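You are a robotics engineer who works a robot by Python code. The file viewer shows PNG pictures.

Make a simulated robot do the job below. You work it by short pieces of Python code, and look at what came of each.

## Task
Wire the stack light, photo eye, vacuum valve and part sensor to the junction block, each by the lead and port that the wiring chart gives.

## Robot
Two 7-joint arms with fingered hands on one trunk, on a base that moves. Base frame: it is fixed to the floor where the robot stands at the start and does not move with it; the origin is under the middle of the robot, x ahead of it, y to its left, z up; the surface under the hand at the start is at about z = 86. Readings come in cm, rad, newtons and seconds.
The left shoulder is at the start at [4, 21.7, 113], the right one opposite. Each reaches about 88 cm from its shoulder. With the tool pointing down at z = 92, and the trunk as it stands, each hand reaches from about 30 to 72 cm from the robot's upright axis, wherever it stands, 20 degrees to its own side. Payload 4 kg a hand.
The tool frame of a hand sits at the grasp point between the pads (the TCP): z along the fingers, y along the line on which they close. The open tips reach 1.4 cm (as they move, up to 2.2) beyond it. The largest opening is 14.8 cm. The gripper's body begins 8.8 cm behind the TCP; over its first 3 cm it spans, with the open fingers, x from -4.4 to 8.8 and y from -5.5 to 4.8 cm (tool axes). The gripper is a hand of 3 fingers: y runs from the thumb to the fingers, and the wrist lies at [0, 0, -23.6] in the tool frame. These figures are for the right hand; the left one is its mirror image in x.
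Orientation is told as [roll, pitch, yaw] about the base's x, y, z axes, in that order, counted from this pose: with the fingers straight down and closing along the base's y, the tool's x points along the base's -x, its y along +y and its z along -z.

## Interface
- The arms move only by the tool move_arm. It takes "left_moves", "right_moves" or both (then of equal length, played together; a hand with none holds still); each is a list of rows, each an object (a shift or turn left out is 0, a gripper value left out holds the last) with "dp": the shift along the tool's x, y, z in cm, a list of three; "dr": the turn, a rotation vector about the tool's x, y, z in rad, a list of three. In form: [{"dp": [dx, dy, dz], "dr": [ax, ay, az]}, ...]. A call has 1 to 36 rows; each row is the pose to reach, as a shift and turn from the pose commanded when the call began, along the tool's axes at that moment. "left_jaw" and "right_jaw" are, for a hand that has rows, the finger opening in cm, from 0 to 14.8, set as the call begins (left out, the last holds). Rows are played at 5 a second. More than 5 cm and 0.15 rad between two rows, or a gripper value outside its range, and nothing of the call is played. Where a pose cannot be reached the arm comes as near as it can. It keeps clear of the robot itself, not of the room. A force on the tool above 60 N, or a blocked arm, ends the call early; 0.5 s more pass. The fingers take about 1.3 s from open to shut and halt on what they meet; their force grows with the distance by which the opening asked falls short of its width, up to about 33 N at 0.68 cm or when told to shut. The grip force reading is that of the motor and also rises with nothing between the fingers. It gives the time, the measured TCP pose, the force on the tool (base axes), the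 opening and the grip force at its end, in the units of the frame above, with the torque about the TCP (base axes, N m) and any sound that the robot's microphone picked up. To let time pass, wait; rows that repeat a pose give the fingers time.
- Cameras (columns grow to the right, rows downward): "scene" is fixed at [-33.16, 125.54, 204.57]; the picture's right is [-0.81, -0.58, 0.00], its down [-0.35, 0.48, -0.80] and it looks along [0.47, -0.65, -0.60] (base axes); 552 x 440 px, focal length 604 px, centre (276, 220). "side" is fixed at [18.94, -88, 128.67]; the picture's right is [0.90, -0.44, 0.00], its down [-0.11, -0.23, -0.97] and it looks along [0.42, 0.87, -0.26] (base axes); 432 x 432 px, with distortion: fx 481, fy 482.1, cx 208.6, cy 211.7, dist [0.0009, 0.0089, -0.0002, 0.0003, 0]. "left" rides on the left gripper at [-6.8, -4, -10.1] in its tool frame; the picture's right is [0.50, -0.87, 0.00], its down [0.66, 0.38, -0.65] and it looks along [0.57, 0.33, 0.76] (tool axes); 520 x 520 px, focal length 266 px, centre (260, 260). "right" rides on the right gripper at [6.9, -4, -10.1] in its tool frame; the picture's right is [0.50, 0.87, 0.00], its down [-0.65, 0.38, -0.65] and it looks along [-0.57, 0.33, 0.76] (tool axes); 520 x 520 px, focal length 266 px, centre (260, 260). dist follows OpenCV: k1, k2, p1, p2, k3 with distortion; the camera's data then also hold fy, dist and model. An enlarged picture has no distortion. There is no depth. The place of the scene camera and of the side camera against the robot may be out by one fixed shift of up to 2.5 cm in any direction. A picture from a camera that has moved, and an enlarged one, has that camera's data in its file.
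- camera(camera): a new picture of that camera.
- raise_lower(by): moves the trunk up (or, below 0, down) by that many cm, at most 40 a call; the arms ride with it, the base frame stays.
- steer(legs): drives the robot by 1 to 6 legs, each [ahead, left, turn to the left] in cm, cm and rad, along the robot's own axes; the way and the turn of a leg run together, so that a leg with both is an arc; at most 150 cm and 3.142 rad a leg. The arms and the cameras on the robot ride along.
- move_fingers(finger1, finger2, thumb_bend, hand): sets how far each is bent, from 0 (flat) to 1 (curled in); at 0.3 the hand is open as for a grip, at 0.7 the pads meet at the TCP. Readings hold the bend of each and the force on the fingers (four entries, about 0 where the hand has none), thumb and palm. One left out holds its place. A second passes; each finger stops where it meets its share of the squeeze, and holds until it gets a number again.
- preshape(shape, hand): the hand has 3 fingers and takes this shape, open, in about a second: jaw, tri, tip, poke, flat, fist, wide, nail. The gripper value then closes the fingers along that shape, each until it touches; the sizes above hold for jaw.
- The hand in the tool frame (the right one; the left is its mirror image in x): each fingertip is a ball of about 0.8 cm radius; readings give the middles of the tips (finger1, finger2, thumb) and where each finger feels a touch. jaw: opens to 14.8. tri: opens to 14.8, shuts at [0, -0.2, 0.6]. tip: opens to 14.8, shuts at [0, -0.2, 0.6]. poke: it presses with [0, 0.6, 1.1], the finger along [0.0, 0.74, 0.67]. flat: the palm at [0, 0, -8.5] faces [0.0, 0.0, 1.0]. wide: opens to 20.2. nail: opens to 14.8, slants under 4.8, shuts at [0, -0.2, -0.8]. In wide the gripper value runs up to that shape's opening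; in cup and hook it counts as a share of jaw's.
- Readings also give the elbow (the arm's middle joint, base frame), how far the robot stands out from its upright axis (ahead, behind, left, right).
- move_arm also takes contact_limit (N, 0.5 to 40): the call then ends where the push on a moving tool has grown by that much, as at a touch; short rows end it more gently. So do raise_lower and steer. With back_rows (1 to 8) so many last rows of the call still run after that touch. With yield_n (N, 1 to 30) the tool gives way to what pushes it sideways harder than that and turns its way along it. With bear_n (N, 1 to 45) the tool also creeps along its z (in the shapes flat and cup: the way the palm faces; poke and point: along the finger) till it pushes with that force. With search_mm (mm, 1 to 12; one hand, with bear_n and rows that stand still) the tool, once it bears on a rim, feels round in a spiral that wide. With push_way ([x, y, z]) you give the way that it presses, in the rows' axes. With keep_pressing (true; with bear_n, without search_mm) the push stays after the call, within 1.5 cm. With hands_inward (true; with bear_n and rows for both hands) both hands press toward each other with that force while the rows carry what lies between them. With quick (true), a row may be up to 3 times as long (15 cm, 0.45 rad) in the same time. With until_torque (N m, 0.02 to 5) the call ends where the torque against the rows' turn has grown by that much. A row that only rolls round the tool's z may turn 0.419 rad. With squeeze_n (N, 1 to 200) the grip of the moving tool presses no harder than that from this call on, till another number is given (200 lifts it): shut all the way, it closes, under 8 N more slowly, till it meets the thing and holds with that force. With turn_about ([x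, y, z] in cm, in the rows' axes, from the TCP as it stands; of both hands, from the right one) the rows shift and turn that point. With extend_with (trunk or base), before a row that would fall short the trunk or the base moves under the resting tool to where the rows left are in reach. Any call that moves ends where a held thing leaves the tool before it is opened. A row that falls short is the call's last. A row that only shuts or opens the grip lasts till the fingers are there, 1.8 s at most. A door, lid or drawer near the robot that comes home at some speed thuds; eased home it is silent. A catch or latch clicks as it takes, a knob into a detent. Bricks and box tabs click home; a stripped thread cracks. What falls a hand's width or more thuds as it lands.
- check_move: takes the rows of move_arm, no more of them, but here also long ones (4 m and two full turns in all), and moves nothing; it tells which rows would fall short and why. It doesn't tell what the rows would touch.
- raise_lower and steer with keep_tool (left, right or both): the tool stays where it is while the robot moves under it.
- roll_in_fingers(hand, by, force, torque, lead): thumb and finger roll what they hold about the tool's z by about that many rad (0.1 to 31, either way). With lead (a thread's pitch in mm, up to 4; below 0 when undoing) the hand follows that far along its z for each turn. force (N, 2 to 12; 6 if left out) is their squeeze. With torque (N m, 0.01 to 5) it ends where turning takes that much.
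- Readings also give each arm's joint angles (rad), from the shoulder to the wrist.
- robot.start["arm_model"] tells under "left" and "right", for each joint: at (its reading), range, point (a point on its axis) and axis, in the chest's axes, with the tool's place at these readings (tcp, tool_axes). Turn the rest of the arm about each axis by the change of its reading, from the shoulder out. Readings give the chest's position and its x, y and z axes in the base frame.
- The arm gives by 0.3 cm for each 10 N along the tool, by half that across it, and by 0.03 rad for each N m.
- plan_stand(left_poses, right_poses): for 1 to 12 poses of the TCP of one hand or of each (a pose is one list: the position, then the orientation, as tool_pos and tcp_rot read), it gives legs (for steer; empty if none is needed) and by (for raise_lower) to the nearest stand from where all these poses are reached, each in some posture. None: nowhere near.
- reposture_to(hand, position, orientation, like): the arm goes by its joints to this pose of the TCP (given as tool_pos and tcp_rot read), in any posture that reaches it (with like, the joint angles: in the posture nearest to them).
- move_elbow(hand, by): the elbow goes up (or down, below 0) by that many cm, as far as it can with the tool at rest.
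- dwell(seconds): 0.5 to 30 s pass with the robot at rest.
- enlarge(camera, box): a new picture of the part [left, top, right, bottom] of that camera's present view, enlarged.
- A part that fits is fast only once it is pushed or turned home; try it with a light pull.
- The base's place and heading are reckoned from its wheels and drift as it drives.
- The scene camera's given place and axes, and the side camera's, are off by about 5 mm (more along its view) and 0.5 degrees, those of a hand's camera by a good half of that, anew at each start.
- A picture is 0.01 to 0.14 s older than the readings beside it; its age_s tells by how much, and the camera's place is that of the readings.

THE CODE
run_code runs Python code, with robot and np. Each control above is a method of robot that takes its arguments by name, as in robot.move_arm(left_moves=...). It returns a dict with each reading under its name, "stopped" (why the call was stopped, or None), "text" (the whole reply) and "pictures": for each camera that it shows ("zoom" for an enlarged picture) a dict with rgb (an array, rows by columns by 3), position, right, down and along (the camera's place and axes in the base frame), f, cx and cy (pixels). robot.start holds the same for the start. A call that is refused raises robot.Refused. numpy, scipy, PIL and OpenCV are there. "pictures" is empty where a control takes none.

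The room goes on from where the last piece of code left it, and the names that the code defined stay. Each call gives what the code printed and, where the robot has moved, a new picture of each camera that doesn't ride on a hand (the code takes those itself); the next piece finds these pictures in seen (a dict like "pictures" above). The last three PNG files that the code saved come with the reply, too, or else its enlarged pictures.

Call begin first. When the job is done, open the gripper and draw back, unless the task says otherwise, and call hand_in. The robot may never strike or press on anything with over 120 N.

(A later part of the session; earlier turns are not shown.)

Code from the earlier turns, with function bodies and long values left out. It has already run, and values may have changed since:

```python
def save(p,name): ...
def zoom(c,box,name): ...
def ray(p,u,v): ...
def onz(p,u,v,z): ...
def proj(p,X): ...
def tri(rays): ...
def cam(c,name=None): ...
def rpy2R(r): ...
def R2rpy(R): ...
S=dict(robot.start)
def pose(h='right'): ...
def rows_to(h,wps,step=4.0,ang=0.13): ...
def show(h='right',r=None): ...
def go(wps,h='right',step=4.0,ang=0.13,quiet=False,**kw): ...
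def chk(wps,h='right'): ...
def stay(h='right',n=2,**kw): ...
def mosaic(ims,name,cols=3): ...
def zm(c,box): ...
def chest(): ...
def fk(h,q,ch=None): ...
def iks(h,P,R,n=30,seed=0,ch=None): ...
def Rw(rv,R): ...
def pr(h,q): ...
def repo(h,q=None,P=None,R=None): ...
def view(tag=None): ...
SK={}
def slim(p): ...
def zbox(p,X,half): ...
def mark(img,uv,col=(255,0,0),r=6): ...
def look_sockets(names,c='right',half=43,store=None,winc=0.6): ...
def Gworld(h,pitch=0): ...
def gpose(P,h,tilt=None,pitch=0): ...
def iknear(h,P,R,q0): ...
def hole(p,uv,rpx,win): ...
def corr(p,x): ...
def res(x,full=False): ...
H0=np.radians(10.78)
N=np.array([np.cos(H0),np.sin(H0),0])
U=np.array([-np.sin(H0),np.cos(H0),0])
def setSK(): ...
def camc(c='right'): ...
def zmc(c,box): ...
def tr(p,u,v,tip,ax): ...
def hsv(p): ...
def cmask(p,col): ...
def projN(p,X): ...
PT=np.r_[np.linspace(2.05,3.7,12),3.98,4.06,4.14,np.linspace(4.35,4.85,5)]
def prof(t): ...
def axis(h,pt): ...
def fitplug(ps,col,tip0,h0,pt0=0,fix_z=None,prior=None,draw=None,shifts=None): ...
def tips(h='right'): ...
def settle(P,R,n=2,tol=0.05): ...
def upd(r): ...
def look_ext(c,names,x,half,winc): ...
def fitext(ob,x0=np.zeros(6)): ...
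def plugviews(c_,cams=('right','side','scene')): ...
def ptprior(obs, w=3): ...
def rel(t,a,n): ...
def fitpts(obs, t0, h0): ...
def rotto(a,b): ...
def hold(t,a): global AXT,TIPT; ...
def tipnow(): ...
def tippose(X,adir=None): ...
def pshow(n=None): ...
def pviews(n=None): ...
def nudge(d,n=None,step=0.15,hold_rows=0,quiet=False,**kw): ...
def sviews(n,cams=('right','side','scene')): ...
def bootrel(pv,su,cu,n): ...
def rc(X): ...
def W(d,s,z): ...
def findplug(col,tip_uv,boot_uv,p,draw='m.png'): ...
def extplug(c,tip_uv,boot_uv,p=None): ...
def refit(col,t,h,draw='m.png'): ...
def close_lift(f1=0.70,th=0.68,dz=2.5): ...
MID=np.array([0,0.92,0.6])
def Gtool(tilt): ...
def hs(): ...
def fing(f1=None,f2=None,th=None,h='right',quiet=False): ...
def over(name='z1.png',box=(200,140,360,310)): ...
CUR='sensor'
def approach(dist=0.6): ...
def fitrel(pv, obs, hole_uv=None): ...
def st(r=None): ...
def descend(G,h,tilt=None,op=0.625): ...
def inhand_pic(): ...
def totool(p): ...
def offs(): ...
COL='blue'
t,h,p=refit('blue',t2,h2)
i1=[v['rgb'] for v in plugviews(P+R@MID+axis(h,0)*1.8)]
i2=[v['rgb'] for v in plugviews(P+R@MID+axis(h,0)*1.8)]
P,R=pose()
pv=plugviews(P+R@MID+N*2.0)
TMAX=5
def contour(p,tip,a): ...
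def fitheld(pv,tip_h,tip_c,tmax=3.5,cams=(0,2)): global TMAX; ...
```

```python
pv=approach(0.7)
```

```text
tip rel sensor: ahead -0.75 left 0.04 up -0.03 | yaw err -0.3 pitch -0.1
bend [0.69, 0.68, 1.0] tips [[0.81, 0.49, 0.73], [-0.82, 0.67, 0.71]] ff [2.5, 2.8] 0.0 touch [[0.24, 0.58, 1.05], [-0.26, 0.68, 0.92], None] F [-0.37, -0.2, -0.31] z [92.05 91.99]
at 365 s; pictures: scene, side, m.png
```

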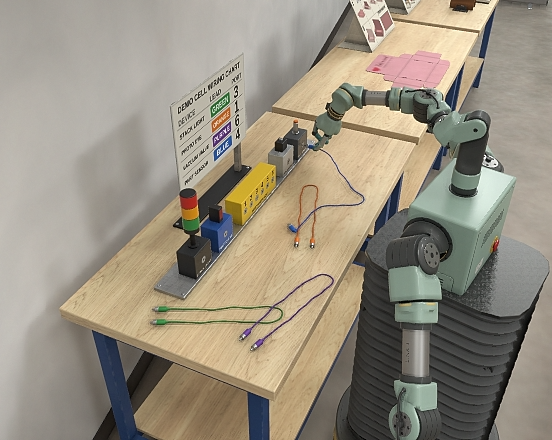

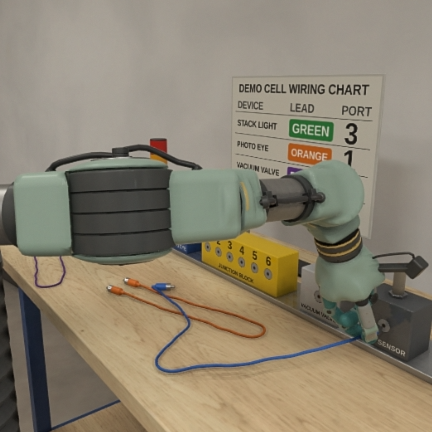

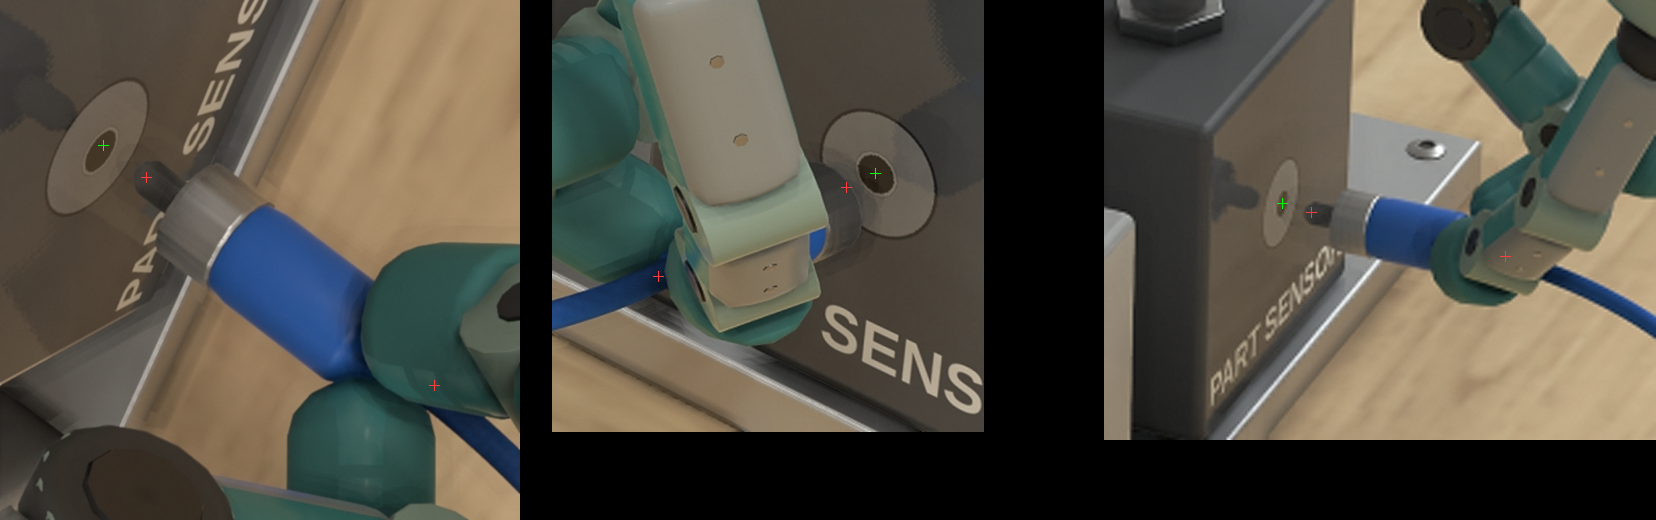

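```python
def tiprel(pv,tip_h,hole_h,tip_c,k=2):
    ph=dict(pv[0]); o,d=ray(ph,*hole_h); e=SK[CUR]-o; ph['position']=ph['position']+(e-d*(e@d))
    X,e=tri([ray(ph,*tip_h),ray(pv[k],*tip_c)]); d=X-SK[CUR]; print('tip ahead %.2f left %.2f up %.2f'%(d@N,d@U,d[2]),np.array(e)); return X
X=tiprel(pv,(139,168),(100,151),(201,211))
t,a=tipnow(); hold(X,a); d=SK[CUR]-X; d-=N*(d@N)
nudge(d+N*0.3,n=2,hold_rows=1)
ims=sviews(CUR,('right','scene'))[1]
for i in range(2):
    r=nudge(N*0.3,n=3,hold_rows=1)
    ims+=sviews(CUR,('right','scene'))[1]
mosaic(ims[0::2]+ims[1::2],'m.png',3)
```

```text
tip ahead -0.56 left -0.07 up -0.11 [0.01 0.01]
in hand [-0.09 -3.49  3.42] [-0.05 -0.9   0.43]
tip -0.19 -0.12 0.01 | F n,u,z 0.1 0.2 -0.5 | fing [2.4, 2.8] [[0.81, 0.49, 0.73], [-0.82, 0.67, 0.71]] |  []
tip 0.04 -0.17 -0.03 | F n,u,z -0.4 0.2 0.1 | fing [2.5, 2.5] [[0.81, 0.49, 0.73], [-0.82, 0.67, 0.71]] |  []
tip 0.23 -0.18 -0.04 | F n,u,z -1.7 -0.3 0.1 | fing [3.2, 3.2] [[0.77, 0.63, 0.65], [-0.86, 0.69, 0.73]] |  []
at 368 s; pictures: scene, side, m.png
```

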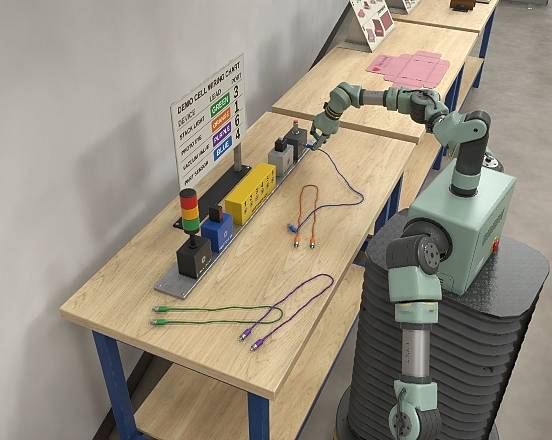

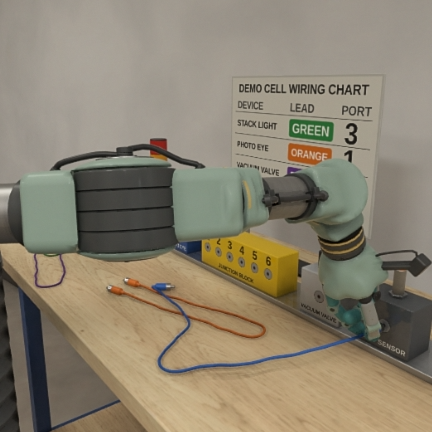

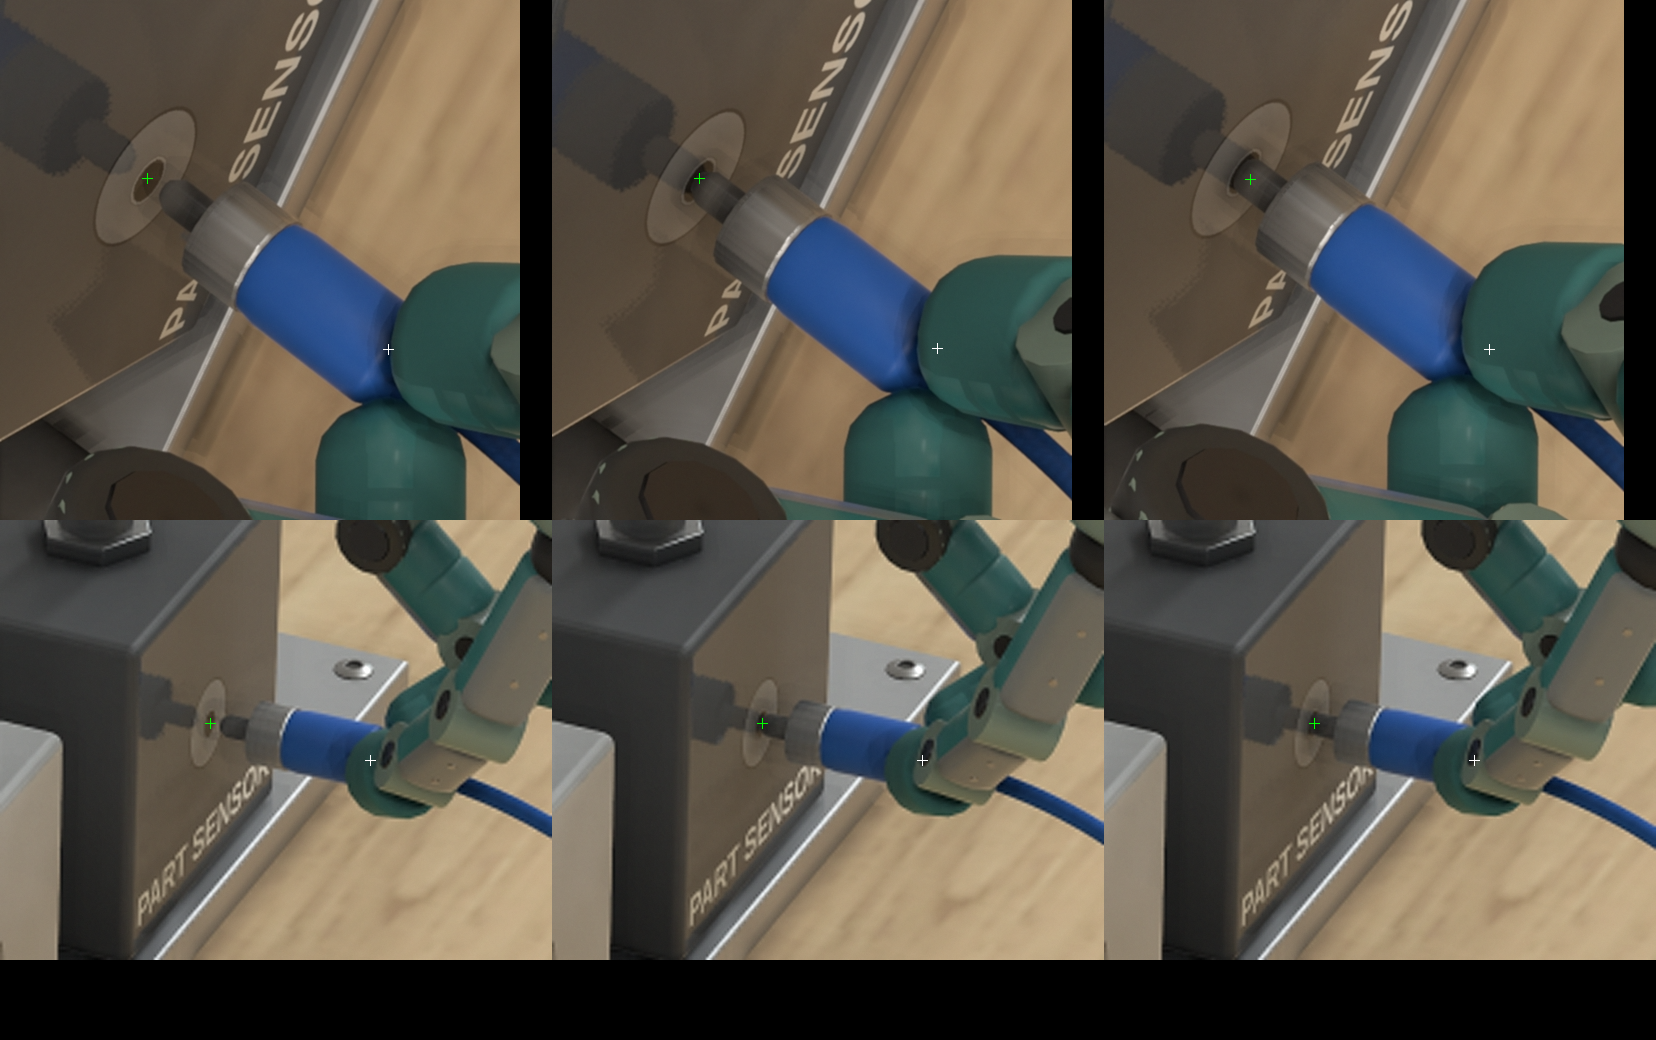

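```python
def pushsteps(n=3,d=0.2,fmax=14):
    ims=[]
    for i in range(n):
        r=nudge(N*d,n=2,hold_rows=2)
        ims+=sviews(CUR,('right','scene'))[1]
        F=np.array(S.get('right_mean force') or S['right_force'])
        if abs(F@N)>fmax or S.get('stopped') or min(S['right_finger forces'][:2])<0.5: break
    mosaic(ims[0::2]+ims[1::2],'m.png',len(ims)//2)
pushsteps(3)
```

```text
tip 0.37 -0.10 -0.01 | F n,u,z -3.3 -0.3 -0.1 | fing [3.8, 3.4] [[0.77, 0.63, 0.65], [-0.86, 0.69, 0.73]] |  []
tip 0.58 -0.19 0.03 | F n,u,z -4.3 -0.5 0.3 | fing [4.3, 3.5] [[0.86, 0.78, 0.68], [-0.96, 0.73, 0.73]] |  []
tip 0.75 -0.04 -0.05 | F n,u,z -5.9 0.7 0.4 | fing [3.1, 4.5] [[0.86, 0.78, 0.68], [-0.92, 0.6, 0.71]] |  []
at 371 s; pictures: scene, side, m.png
```

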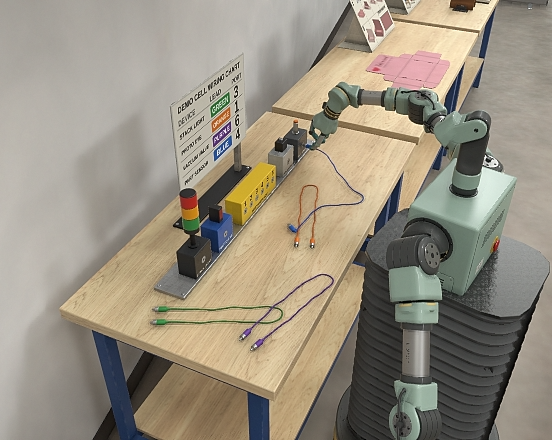

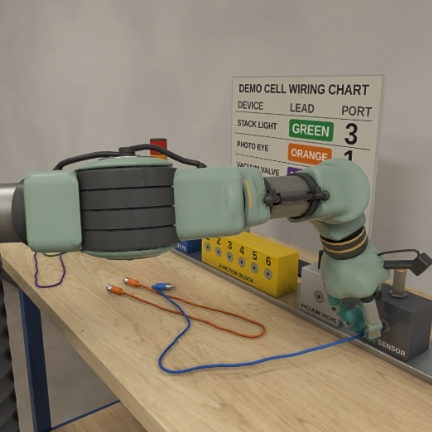

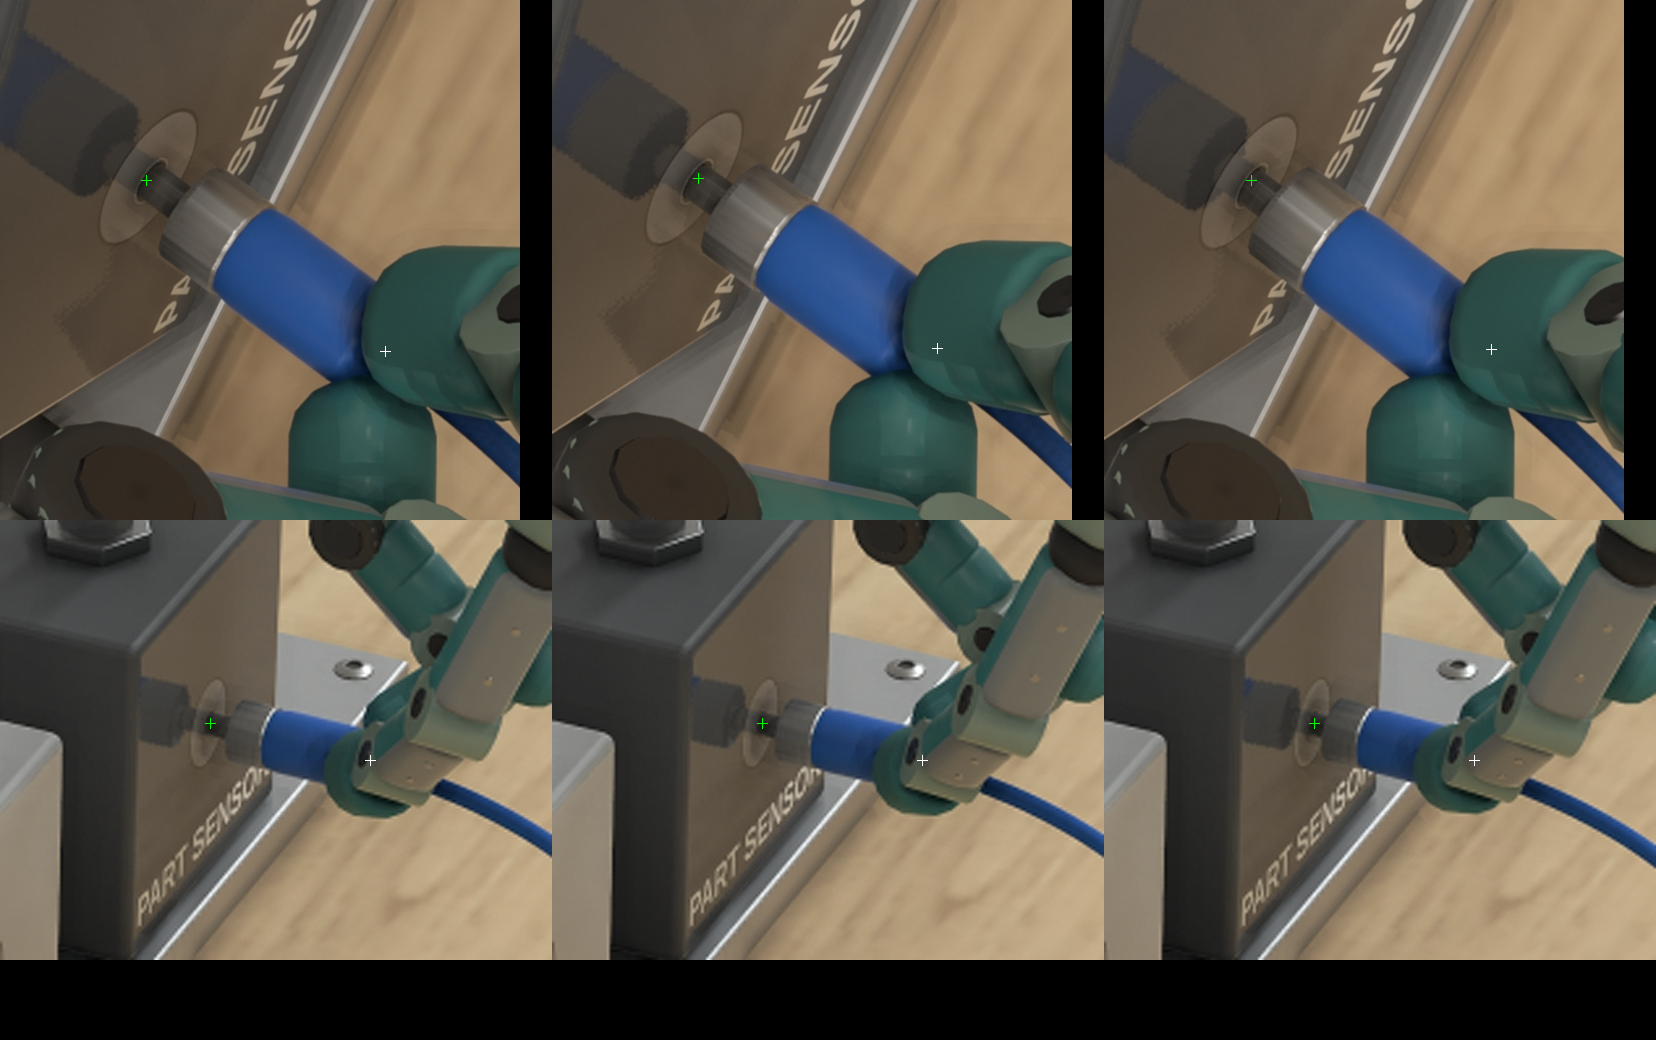

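```python
pushsteps(3)
```

```text
tip 0.79 -0.21 0.05 | F n,u,z -8.0 0.8 1.0 | fing [4.0, 5.6] [[0.71, 0.78, 0.77], [-0.95, 0.81, 0.73]] |  []
tip 1.01 0.01 0.07 | F n,u,z -9.6 0.7 0.6 | fing [4.6, 6.0] [[0.71, 0.94, 0.69], [-1.01, 0.86, 0.73]] |  []
tip 1.30 -0.20 0.02 | F n,u,z -11.0 0.7 0.6 | fing [4.6, 5.4] [[0.71, 1.16, 0.82], [-1.0, 1.07, 0.76]] |  []
at 375 s; pictures: scene, side, m.png
```

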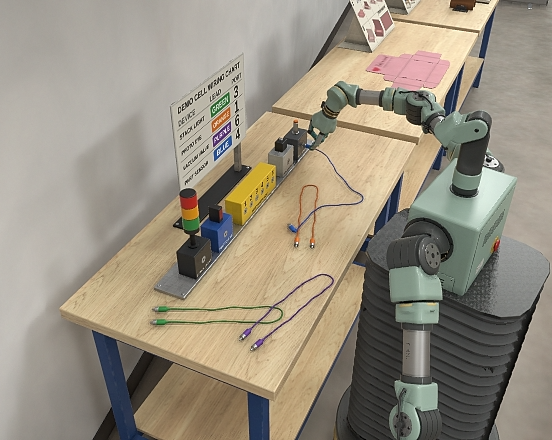

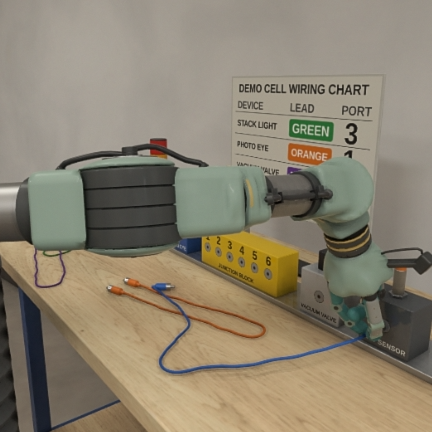

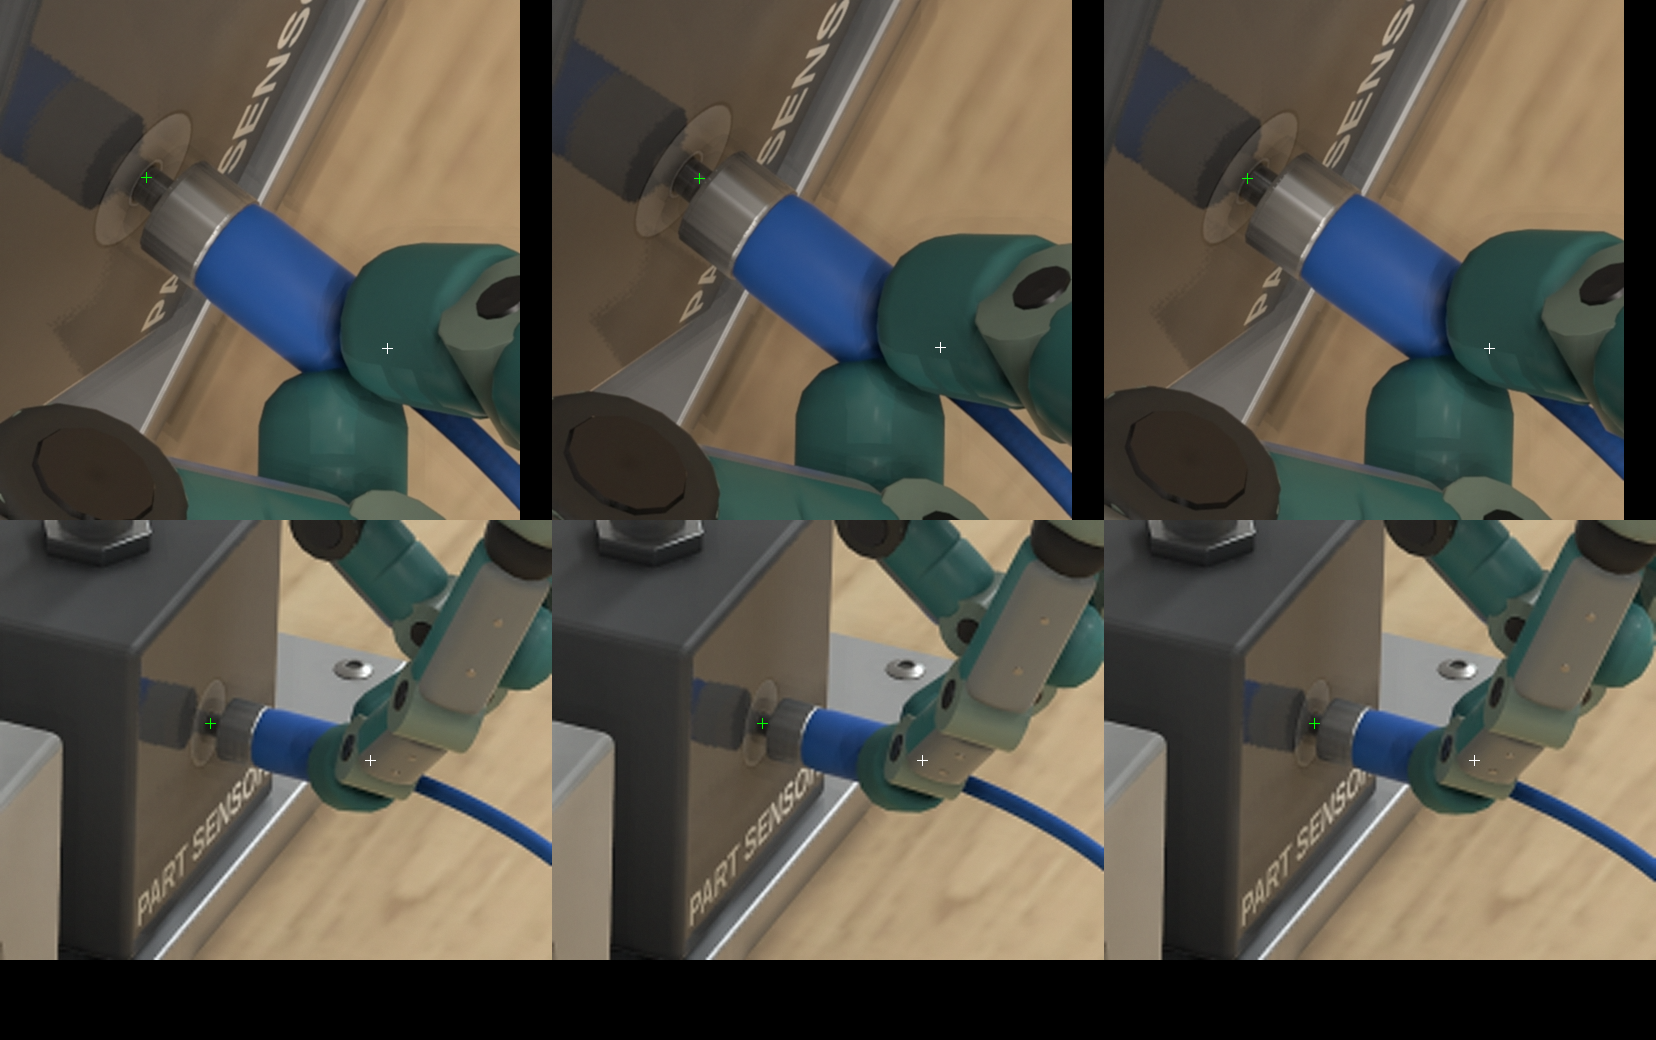

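```python
def hole_fix(p,uv):
    ph=dict(p); o,d=ray(ph,*uv); e=SK[CUR]-o; ph['position']=ph['position']+(e-d*(e@d)); return ph
def measure_in(cams=('right','scene'),tmax=3.5,depth0=0.5,draw='m2.png'):
    global TMAX; TMAX=tmax
    pv=plugviews(SK[CUR]-N*2.0,cams)
    def pr_(t,a):
        d=SK[CUR]-t; e=d-a*(d@a); return np.r_[e@U,e[2],e@U,e[2]]*2
    t,a=fitplug(pv,COL,SK[CUR]+N*depth0,H0,prior=pr_,draw=draw); TMAX=5
    rel(t,a,CUR); return t,a
t,a=measure_in()
T=tips()[:2].mean(0); d=T-t; print('pinch at t=%.2f, above axis %.2f'%(-(d@a),(d-a*(d@a))[2])); hs()
```

```text
fit tip [ 74.62 -38.13  91.48] head 8.9 pitch 3.0 med res 0.018 n [29, 25]
tip rel sensor: ahead 0.41 left -0.01 up 0.02 | yaw err -1.8 pitch 3.0
pinch at t=4.36, above axis 0.63
bend [0.67, 0.66, 1.0] tips [[0.71, 1.16, 0.82], [-1.0, 1.07, 0.76]] ff [4.6, 5.4] 0.0 touch [[0.5, 0.83, 1.12], [-0.64, 0.78, 1.09], None] F [-10.96, -1.35, 0.64] z [91.84 91.94]
at 375 s; pictures: m2.png
```

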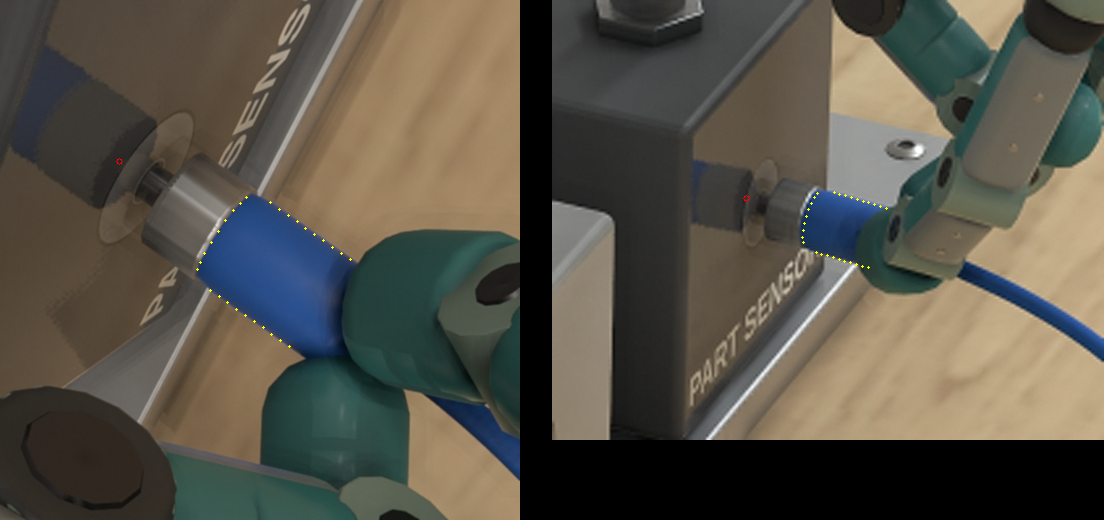

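```python
r=nudge(-U*0.13+np.array([0,0,0.2]),n=2,hold_rows=2)
t,a=measure_in(); hs()
```

```text
tip 1.22 -0.23 0.24 | F n,u,z -9.3 0.6 0.2 | fing [3.6, 5.5] [[0.71, 1.16, 0.82], [-1.0, 1.07, 0.76]] |  []
fit tip [ 74.75 -38.12  91.47] head 7.5 pitch 0.3 med res 0.024 n [28, 26]
tip rel sensor: ahead 0.53 left -0.03 up 0.00 | yaw err -3.2 pitch 0.3
bend [0.67, 0.66, 1.0] tips [[0.71, 1.16, 0.82], [-1.0, 1.07, 0.76]] ff [3.6, 5.5] 0.0 touch [[0.36, 0.82, 1.17], [-0.67, 0.85, 1.21], None] F [-9.28, -1.11, 0.17] z [92.06 92.16]
at 376 s; pictures: scene, side, m2.png
```

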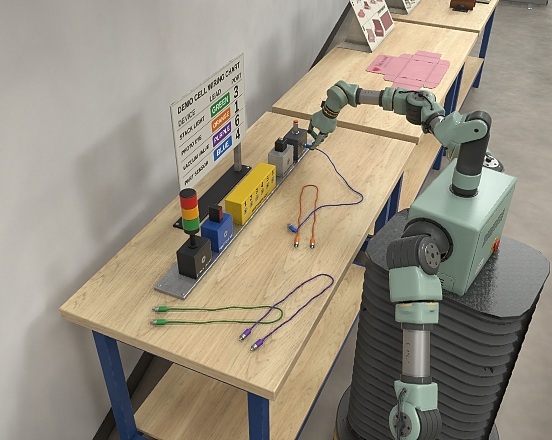

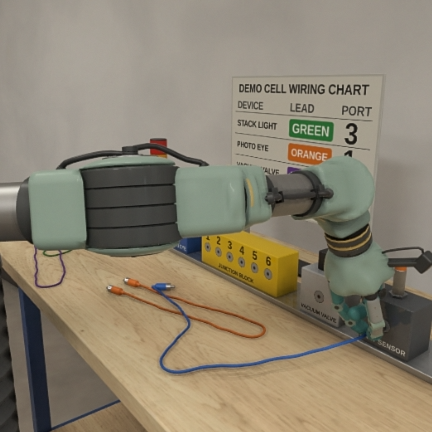

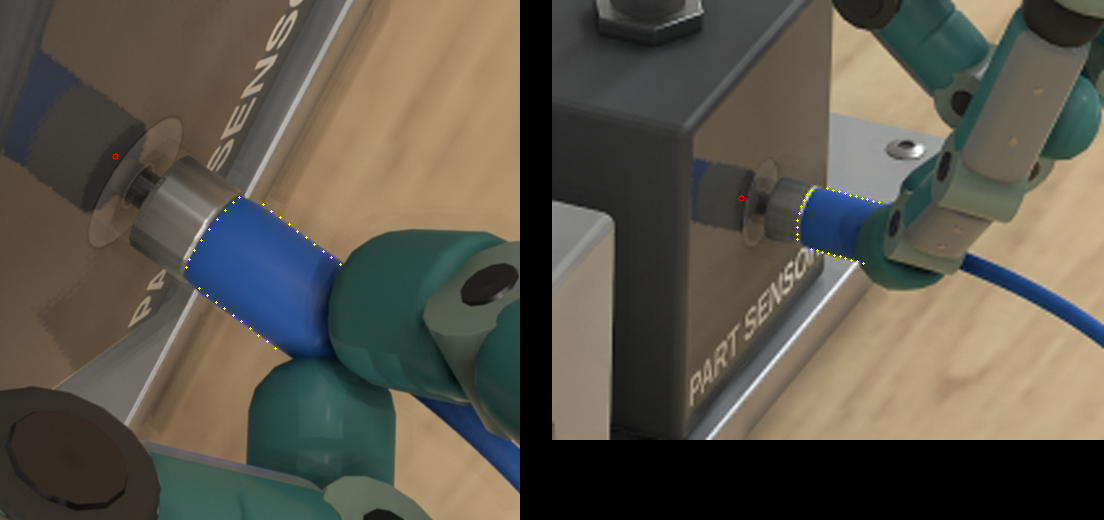

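```python
ims=[]
for d in [0.45,0.35]:
    r=nudge(-N*d+np.array([0,0,-0.06]),n=3,hold_rows=2); ims+=sviews(CUR,('right','scene'))[1]
mosaic(ims[0::2]+ims[1::2],'m.png',2)
```

```text
tip 1.04 -0.21 0.10 | F n,u,z -4.6 -0.3 0.3 | fing [2.3, 2.7] [[0.86, 0.99, 0.83], [-0.89, 0.92, 0.77]] |  []
tip 0.69 -0.08 0.15 | F n,u,z -1.9 0.3 -0.3 | fing [1.1, 1.3] [[0.65, 0.56, 0.67], [-0.94, 0.71, 0.82]] |  []
at 378 s; pictures: scene, side, m.png
```

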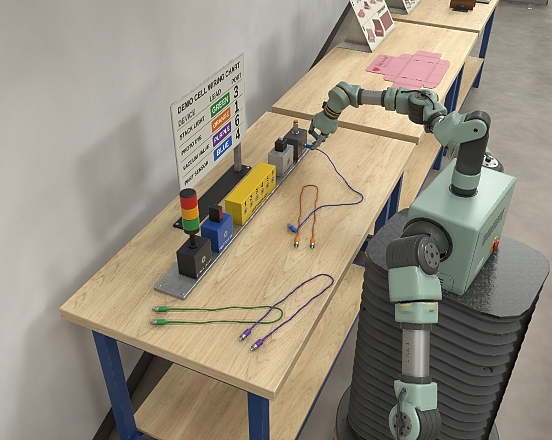

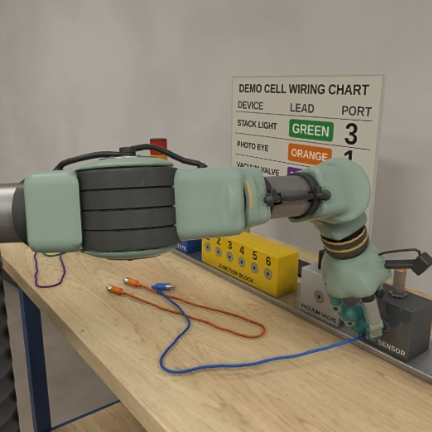

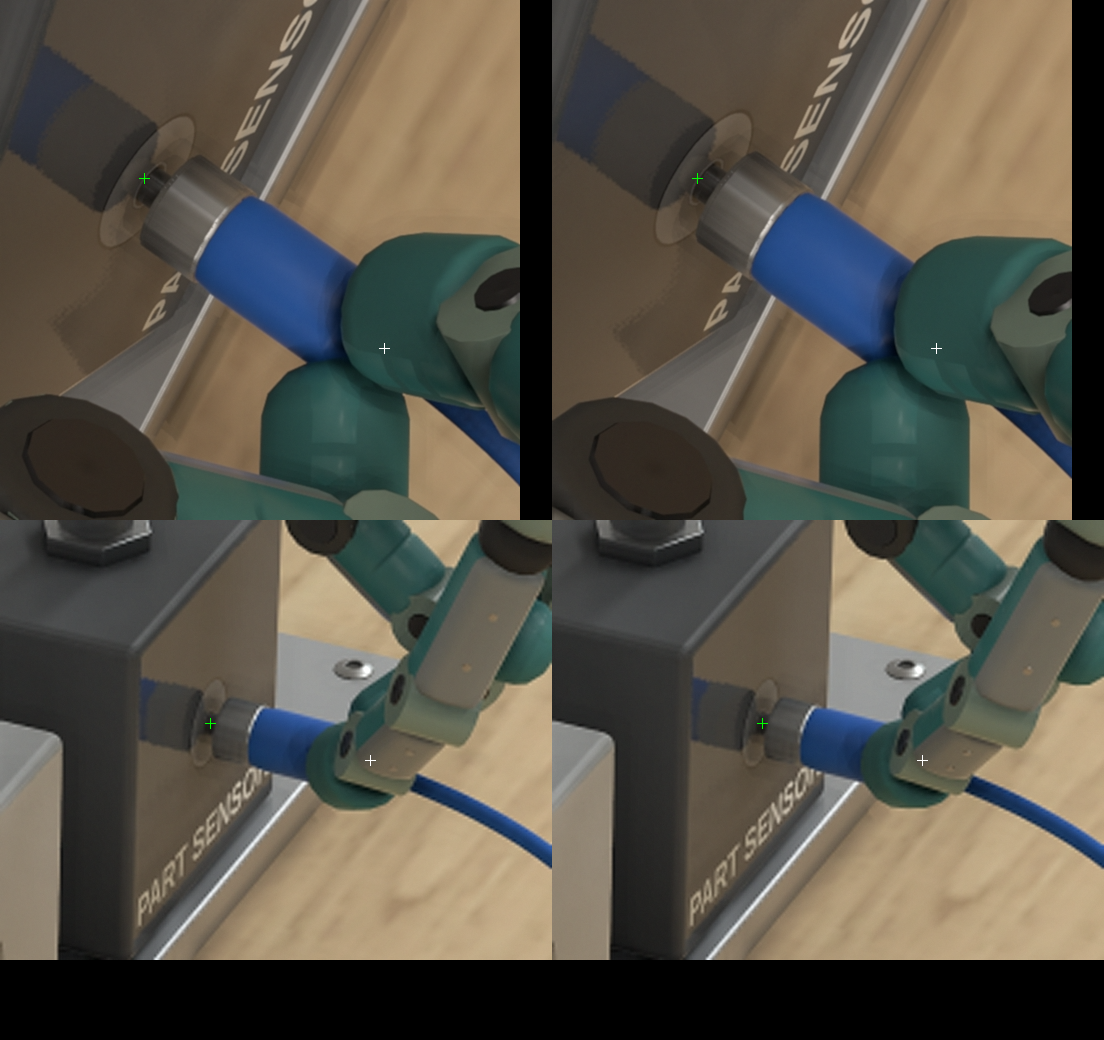

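```python
nudge(-N*0.2,n=2,hold_rows=1)
fing(0.645,0.645); upd(robot.dwell(seconds=0.5))
pv,ims=sviews(CUR); mosaic(ims,'m.png',3)
```

```text
tip 0.52 -0.26 0.10 | F n,u,z -0.9 0.8 -0.8 | fing [0.8, 1.4] [[0.58, 0.41, 0.56], [-0.9, 0.43, 0.7]] |  []
bend [0.65, 0.64, 1.0] tips [[1.44, 0.83, 0.68], [-1.66, 0.85, 0.68]] ff [0.0, 0.1] 0.0 touch None F [-0.5, -0.09, -0.18] z [92.16 92.16]
at 381 s; pictures: scene, side, m.png
```

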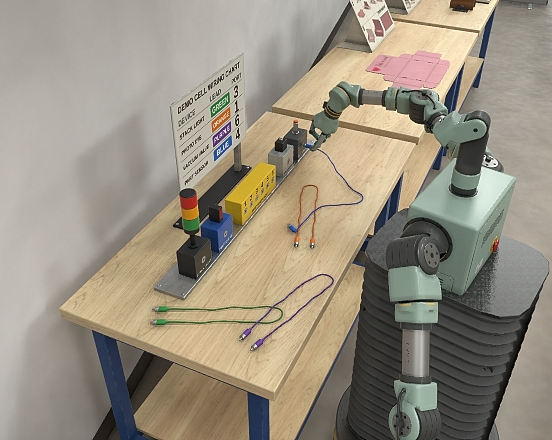

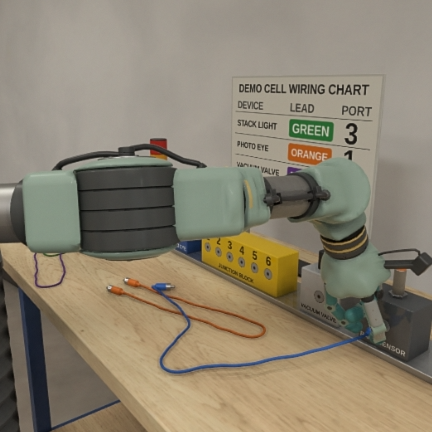

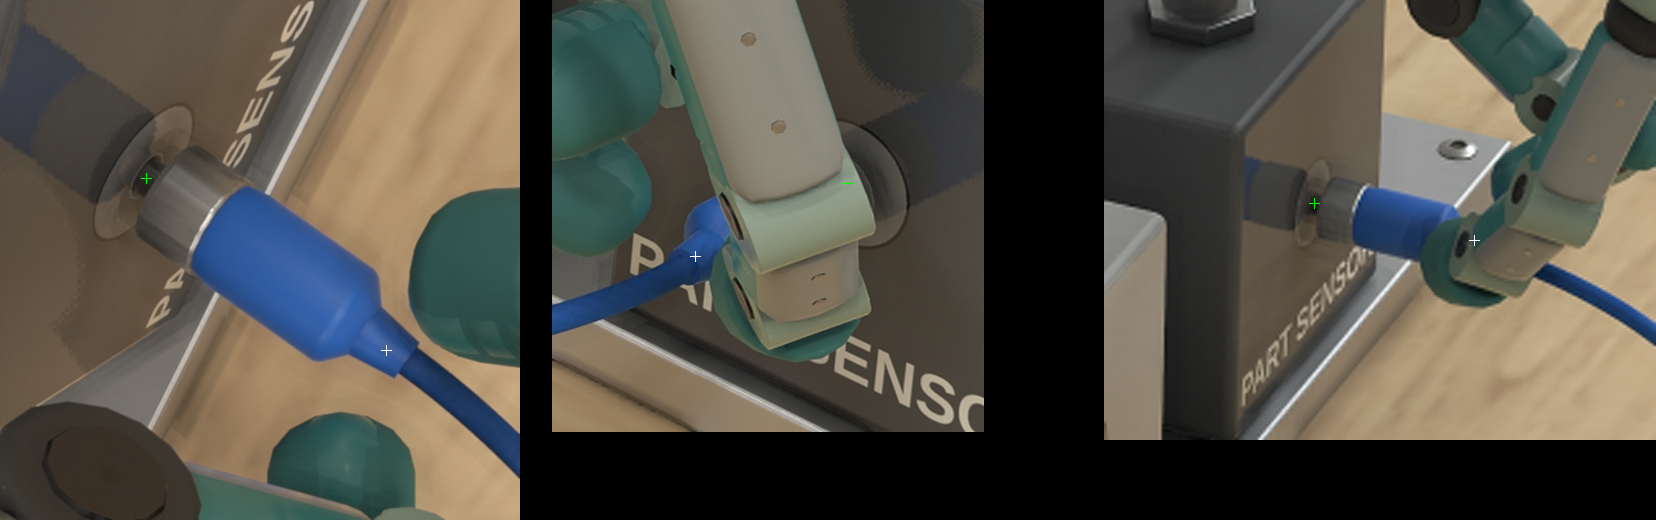

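```python
t,a=measure_in(tmax=5)
m=tips()[:2].mean(0); tgt=SK[CUR]-N*(4.85-0.48)+[0,0,0.0]; print('pinch mid rel',(m-SK[CUR])@N,(m-SK[CUR])@U,m[2]-SK[CUR][2])
nudge(tgt-m,step=0.3,hold_rows=2); hs()
fing(0.69,0.69); st()
pv,ims=sviews(CUR); mosaic(ims,'m.png',3)
```

```text
fit tip [ 74.73 -38.1   91.47] head 10.7 pitch 1.3 med res 0.011 n [49, 37]
tip rel sensor: ahead 0.52 left -0.01 up 0.01 | yaw err -0.1 pitch 1.3
pinch mid rel -4.699102494667735 -0.10377423810017225 0.7263044331424879
tip 0.93 -0.20 -0.51 | F n,u,z -0.0 -0.1 0.2 | fing [0.1, 0.1] [[1.73, 0.87, 0.6], [-1.59, 0.96, 0.55]] |  []
bend [0.64, 0.64, 1.0] tips [[1.73, 0.87, 0.6], [-1.59, 0.96, 0.55]] ff [0.1, 0.1] 0.0 touch None F [0.01, -0.07, 0.2] z [91.59 91.6 ]
bend [0.67, 0.66, 1.0] tips [[1.1, 0.62, 0.75], [-1.2, 0.65, 0.84]] ff [1.7, 2.1] 0.0 touch [[0.58, 0.24, 0.96], [-0.78, 0.28, 0.95], None] F [-0.45, 0.0, 0.19] z [91.57 91.49]
tip 0.68 -0.18 -0.51 | F n,u,z -0.4 0.1 0.2 | fing [1.7, 2.1] [[1.1, 0.62, 0.75], [-1.2, 0.65, 0.84]] |  []
at 384 s; pictures: scene, side, m2.png, m.png
```

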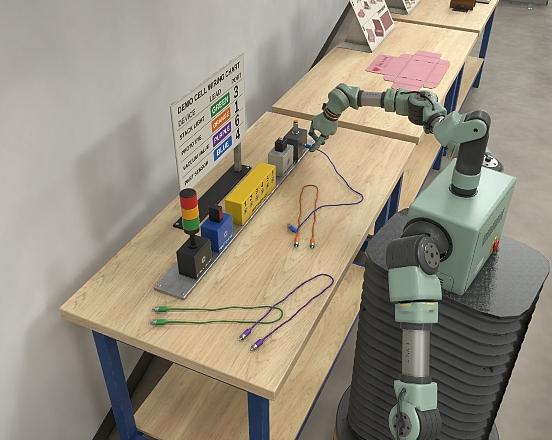

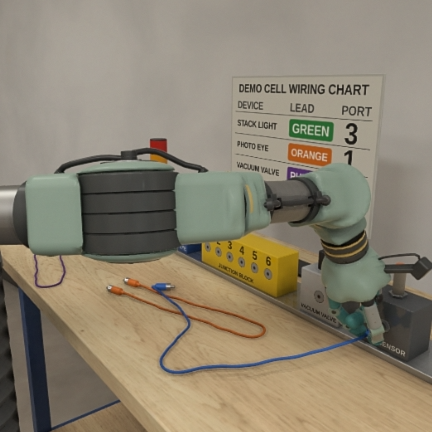

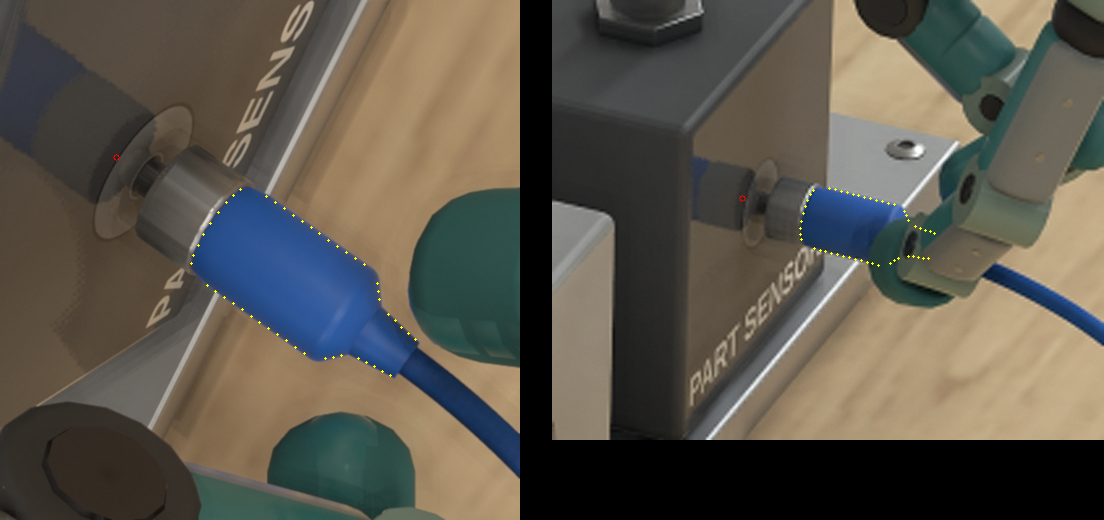

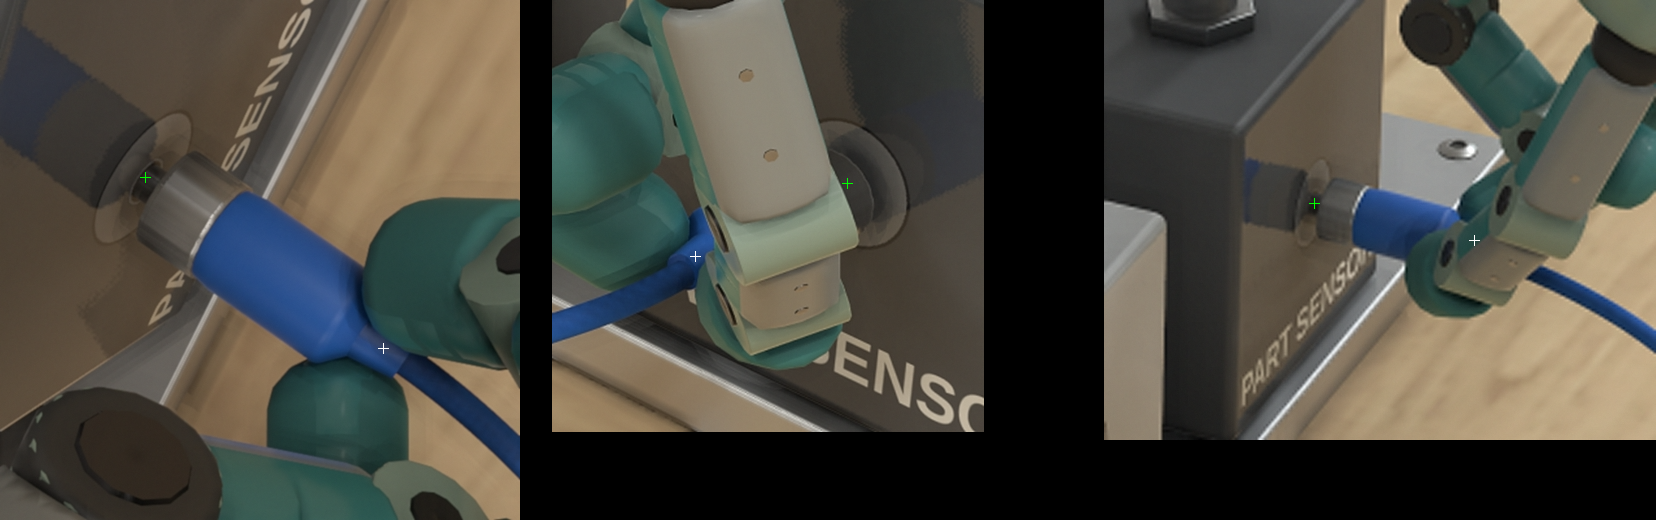

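```python
nudge(-N*0.45,n=2,hold_rows=1); fing(0.69,0.69)
nudge(N*0.9,step=0.15,hold_rows=1)
pushsteps(3,0.25,fmax=16); hs()
```

```text
tip 0.43 -0.03 -0.66 | F n,u,z 1.3 -0.3 -0.5 | fing [2.1, 2.3] [[0.89, 0.46, 0.59], [-1.07, 0.33, 0.67]] |  []
bend [0.68, 0.69, 1.0] tips [[0.98, 0.83, 0.7], [-0.81, 0.61, 0.62]] ff [2.1, 2.2] 0.0 touch [[0.42, 0.47, 1.04], [-0.33, 0.44, 0.79], None] F [1.37, 0.58, 0.19] z [91.49 91.66]
tip 0.69 -0.41 -0.64 | F n,u,z -10.6 0.7 -1.0 | fing [4.3, 6.1] [[0.94, 0.48, 0.56], [-0.9, 0.7, 0.77]] |  []
tip 0.83 -0.22 -0.61 | F n,u,z -12.7 0.1 1.0 | fing [5.8, 6.2] [[1.03, 0.7, 0.66], [-1.0, 0.97, 0.71]] |  []
tip 1.15 -0.23 -0.61 | F n,u,z -13.9 0.0 1.2 | fing [6.6, 7.3] [[0.95, 0.76, 0.73], [-1.06, 1.0, 0.69]] |  []
tip 1.31 -0.30 -0.62 | F n,u,z -17.0 0.0 2.4 | fing [7.4, 8.6] [[1.0, 1.01, 0.76], [-1.03, 1.14, 0.85]] |  []
bend [0.66, 0.66, 1.0] tips [[1.0, 1.01, 0.76], [-1.03, 1.14, 0.85]] ff [7.4, 8.6] 0.0 touch [[0.66, 0.68, 0.98], [-0.77, 0.88, 1.02], None] F [-16.69, -3.16, 2.35] z [91.34 91.21]
at 391 s; pictures: scene, side, m.png
```

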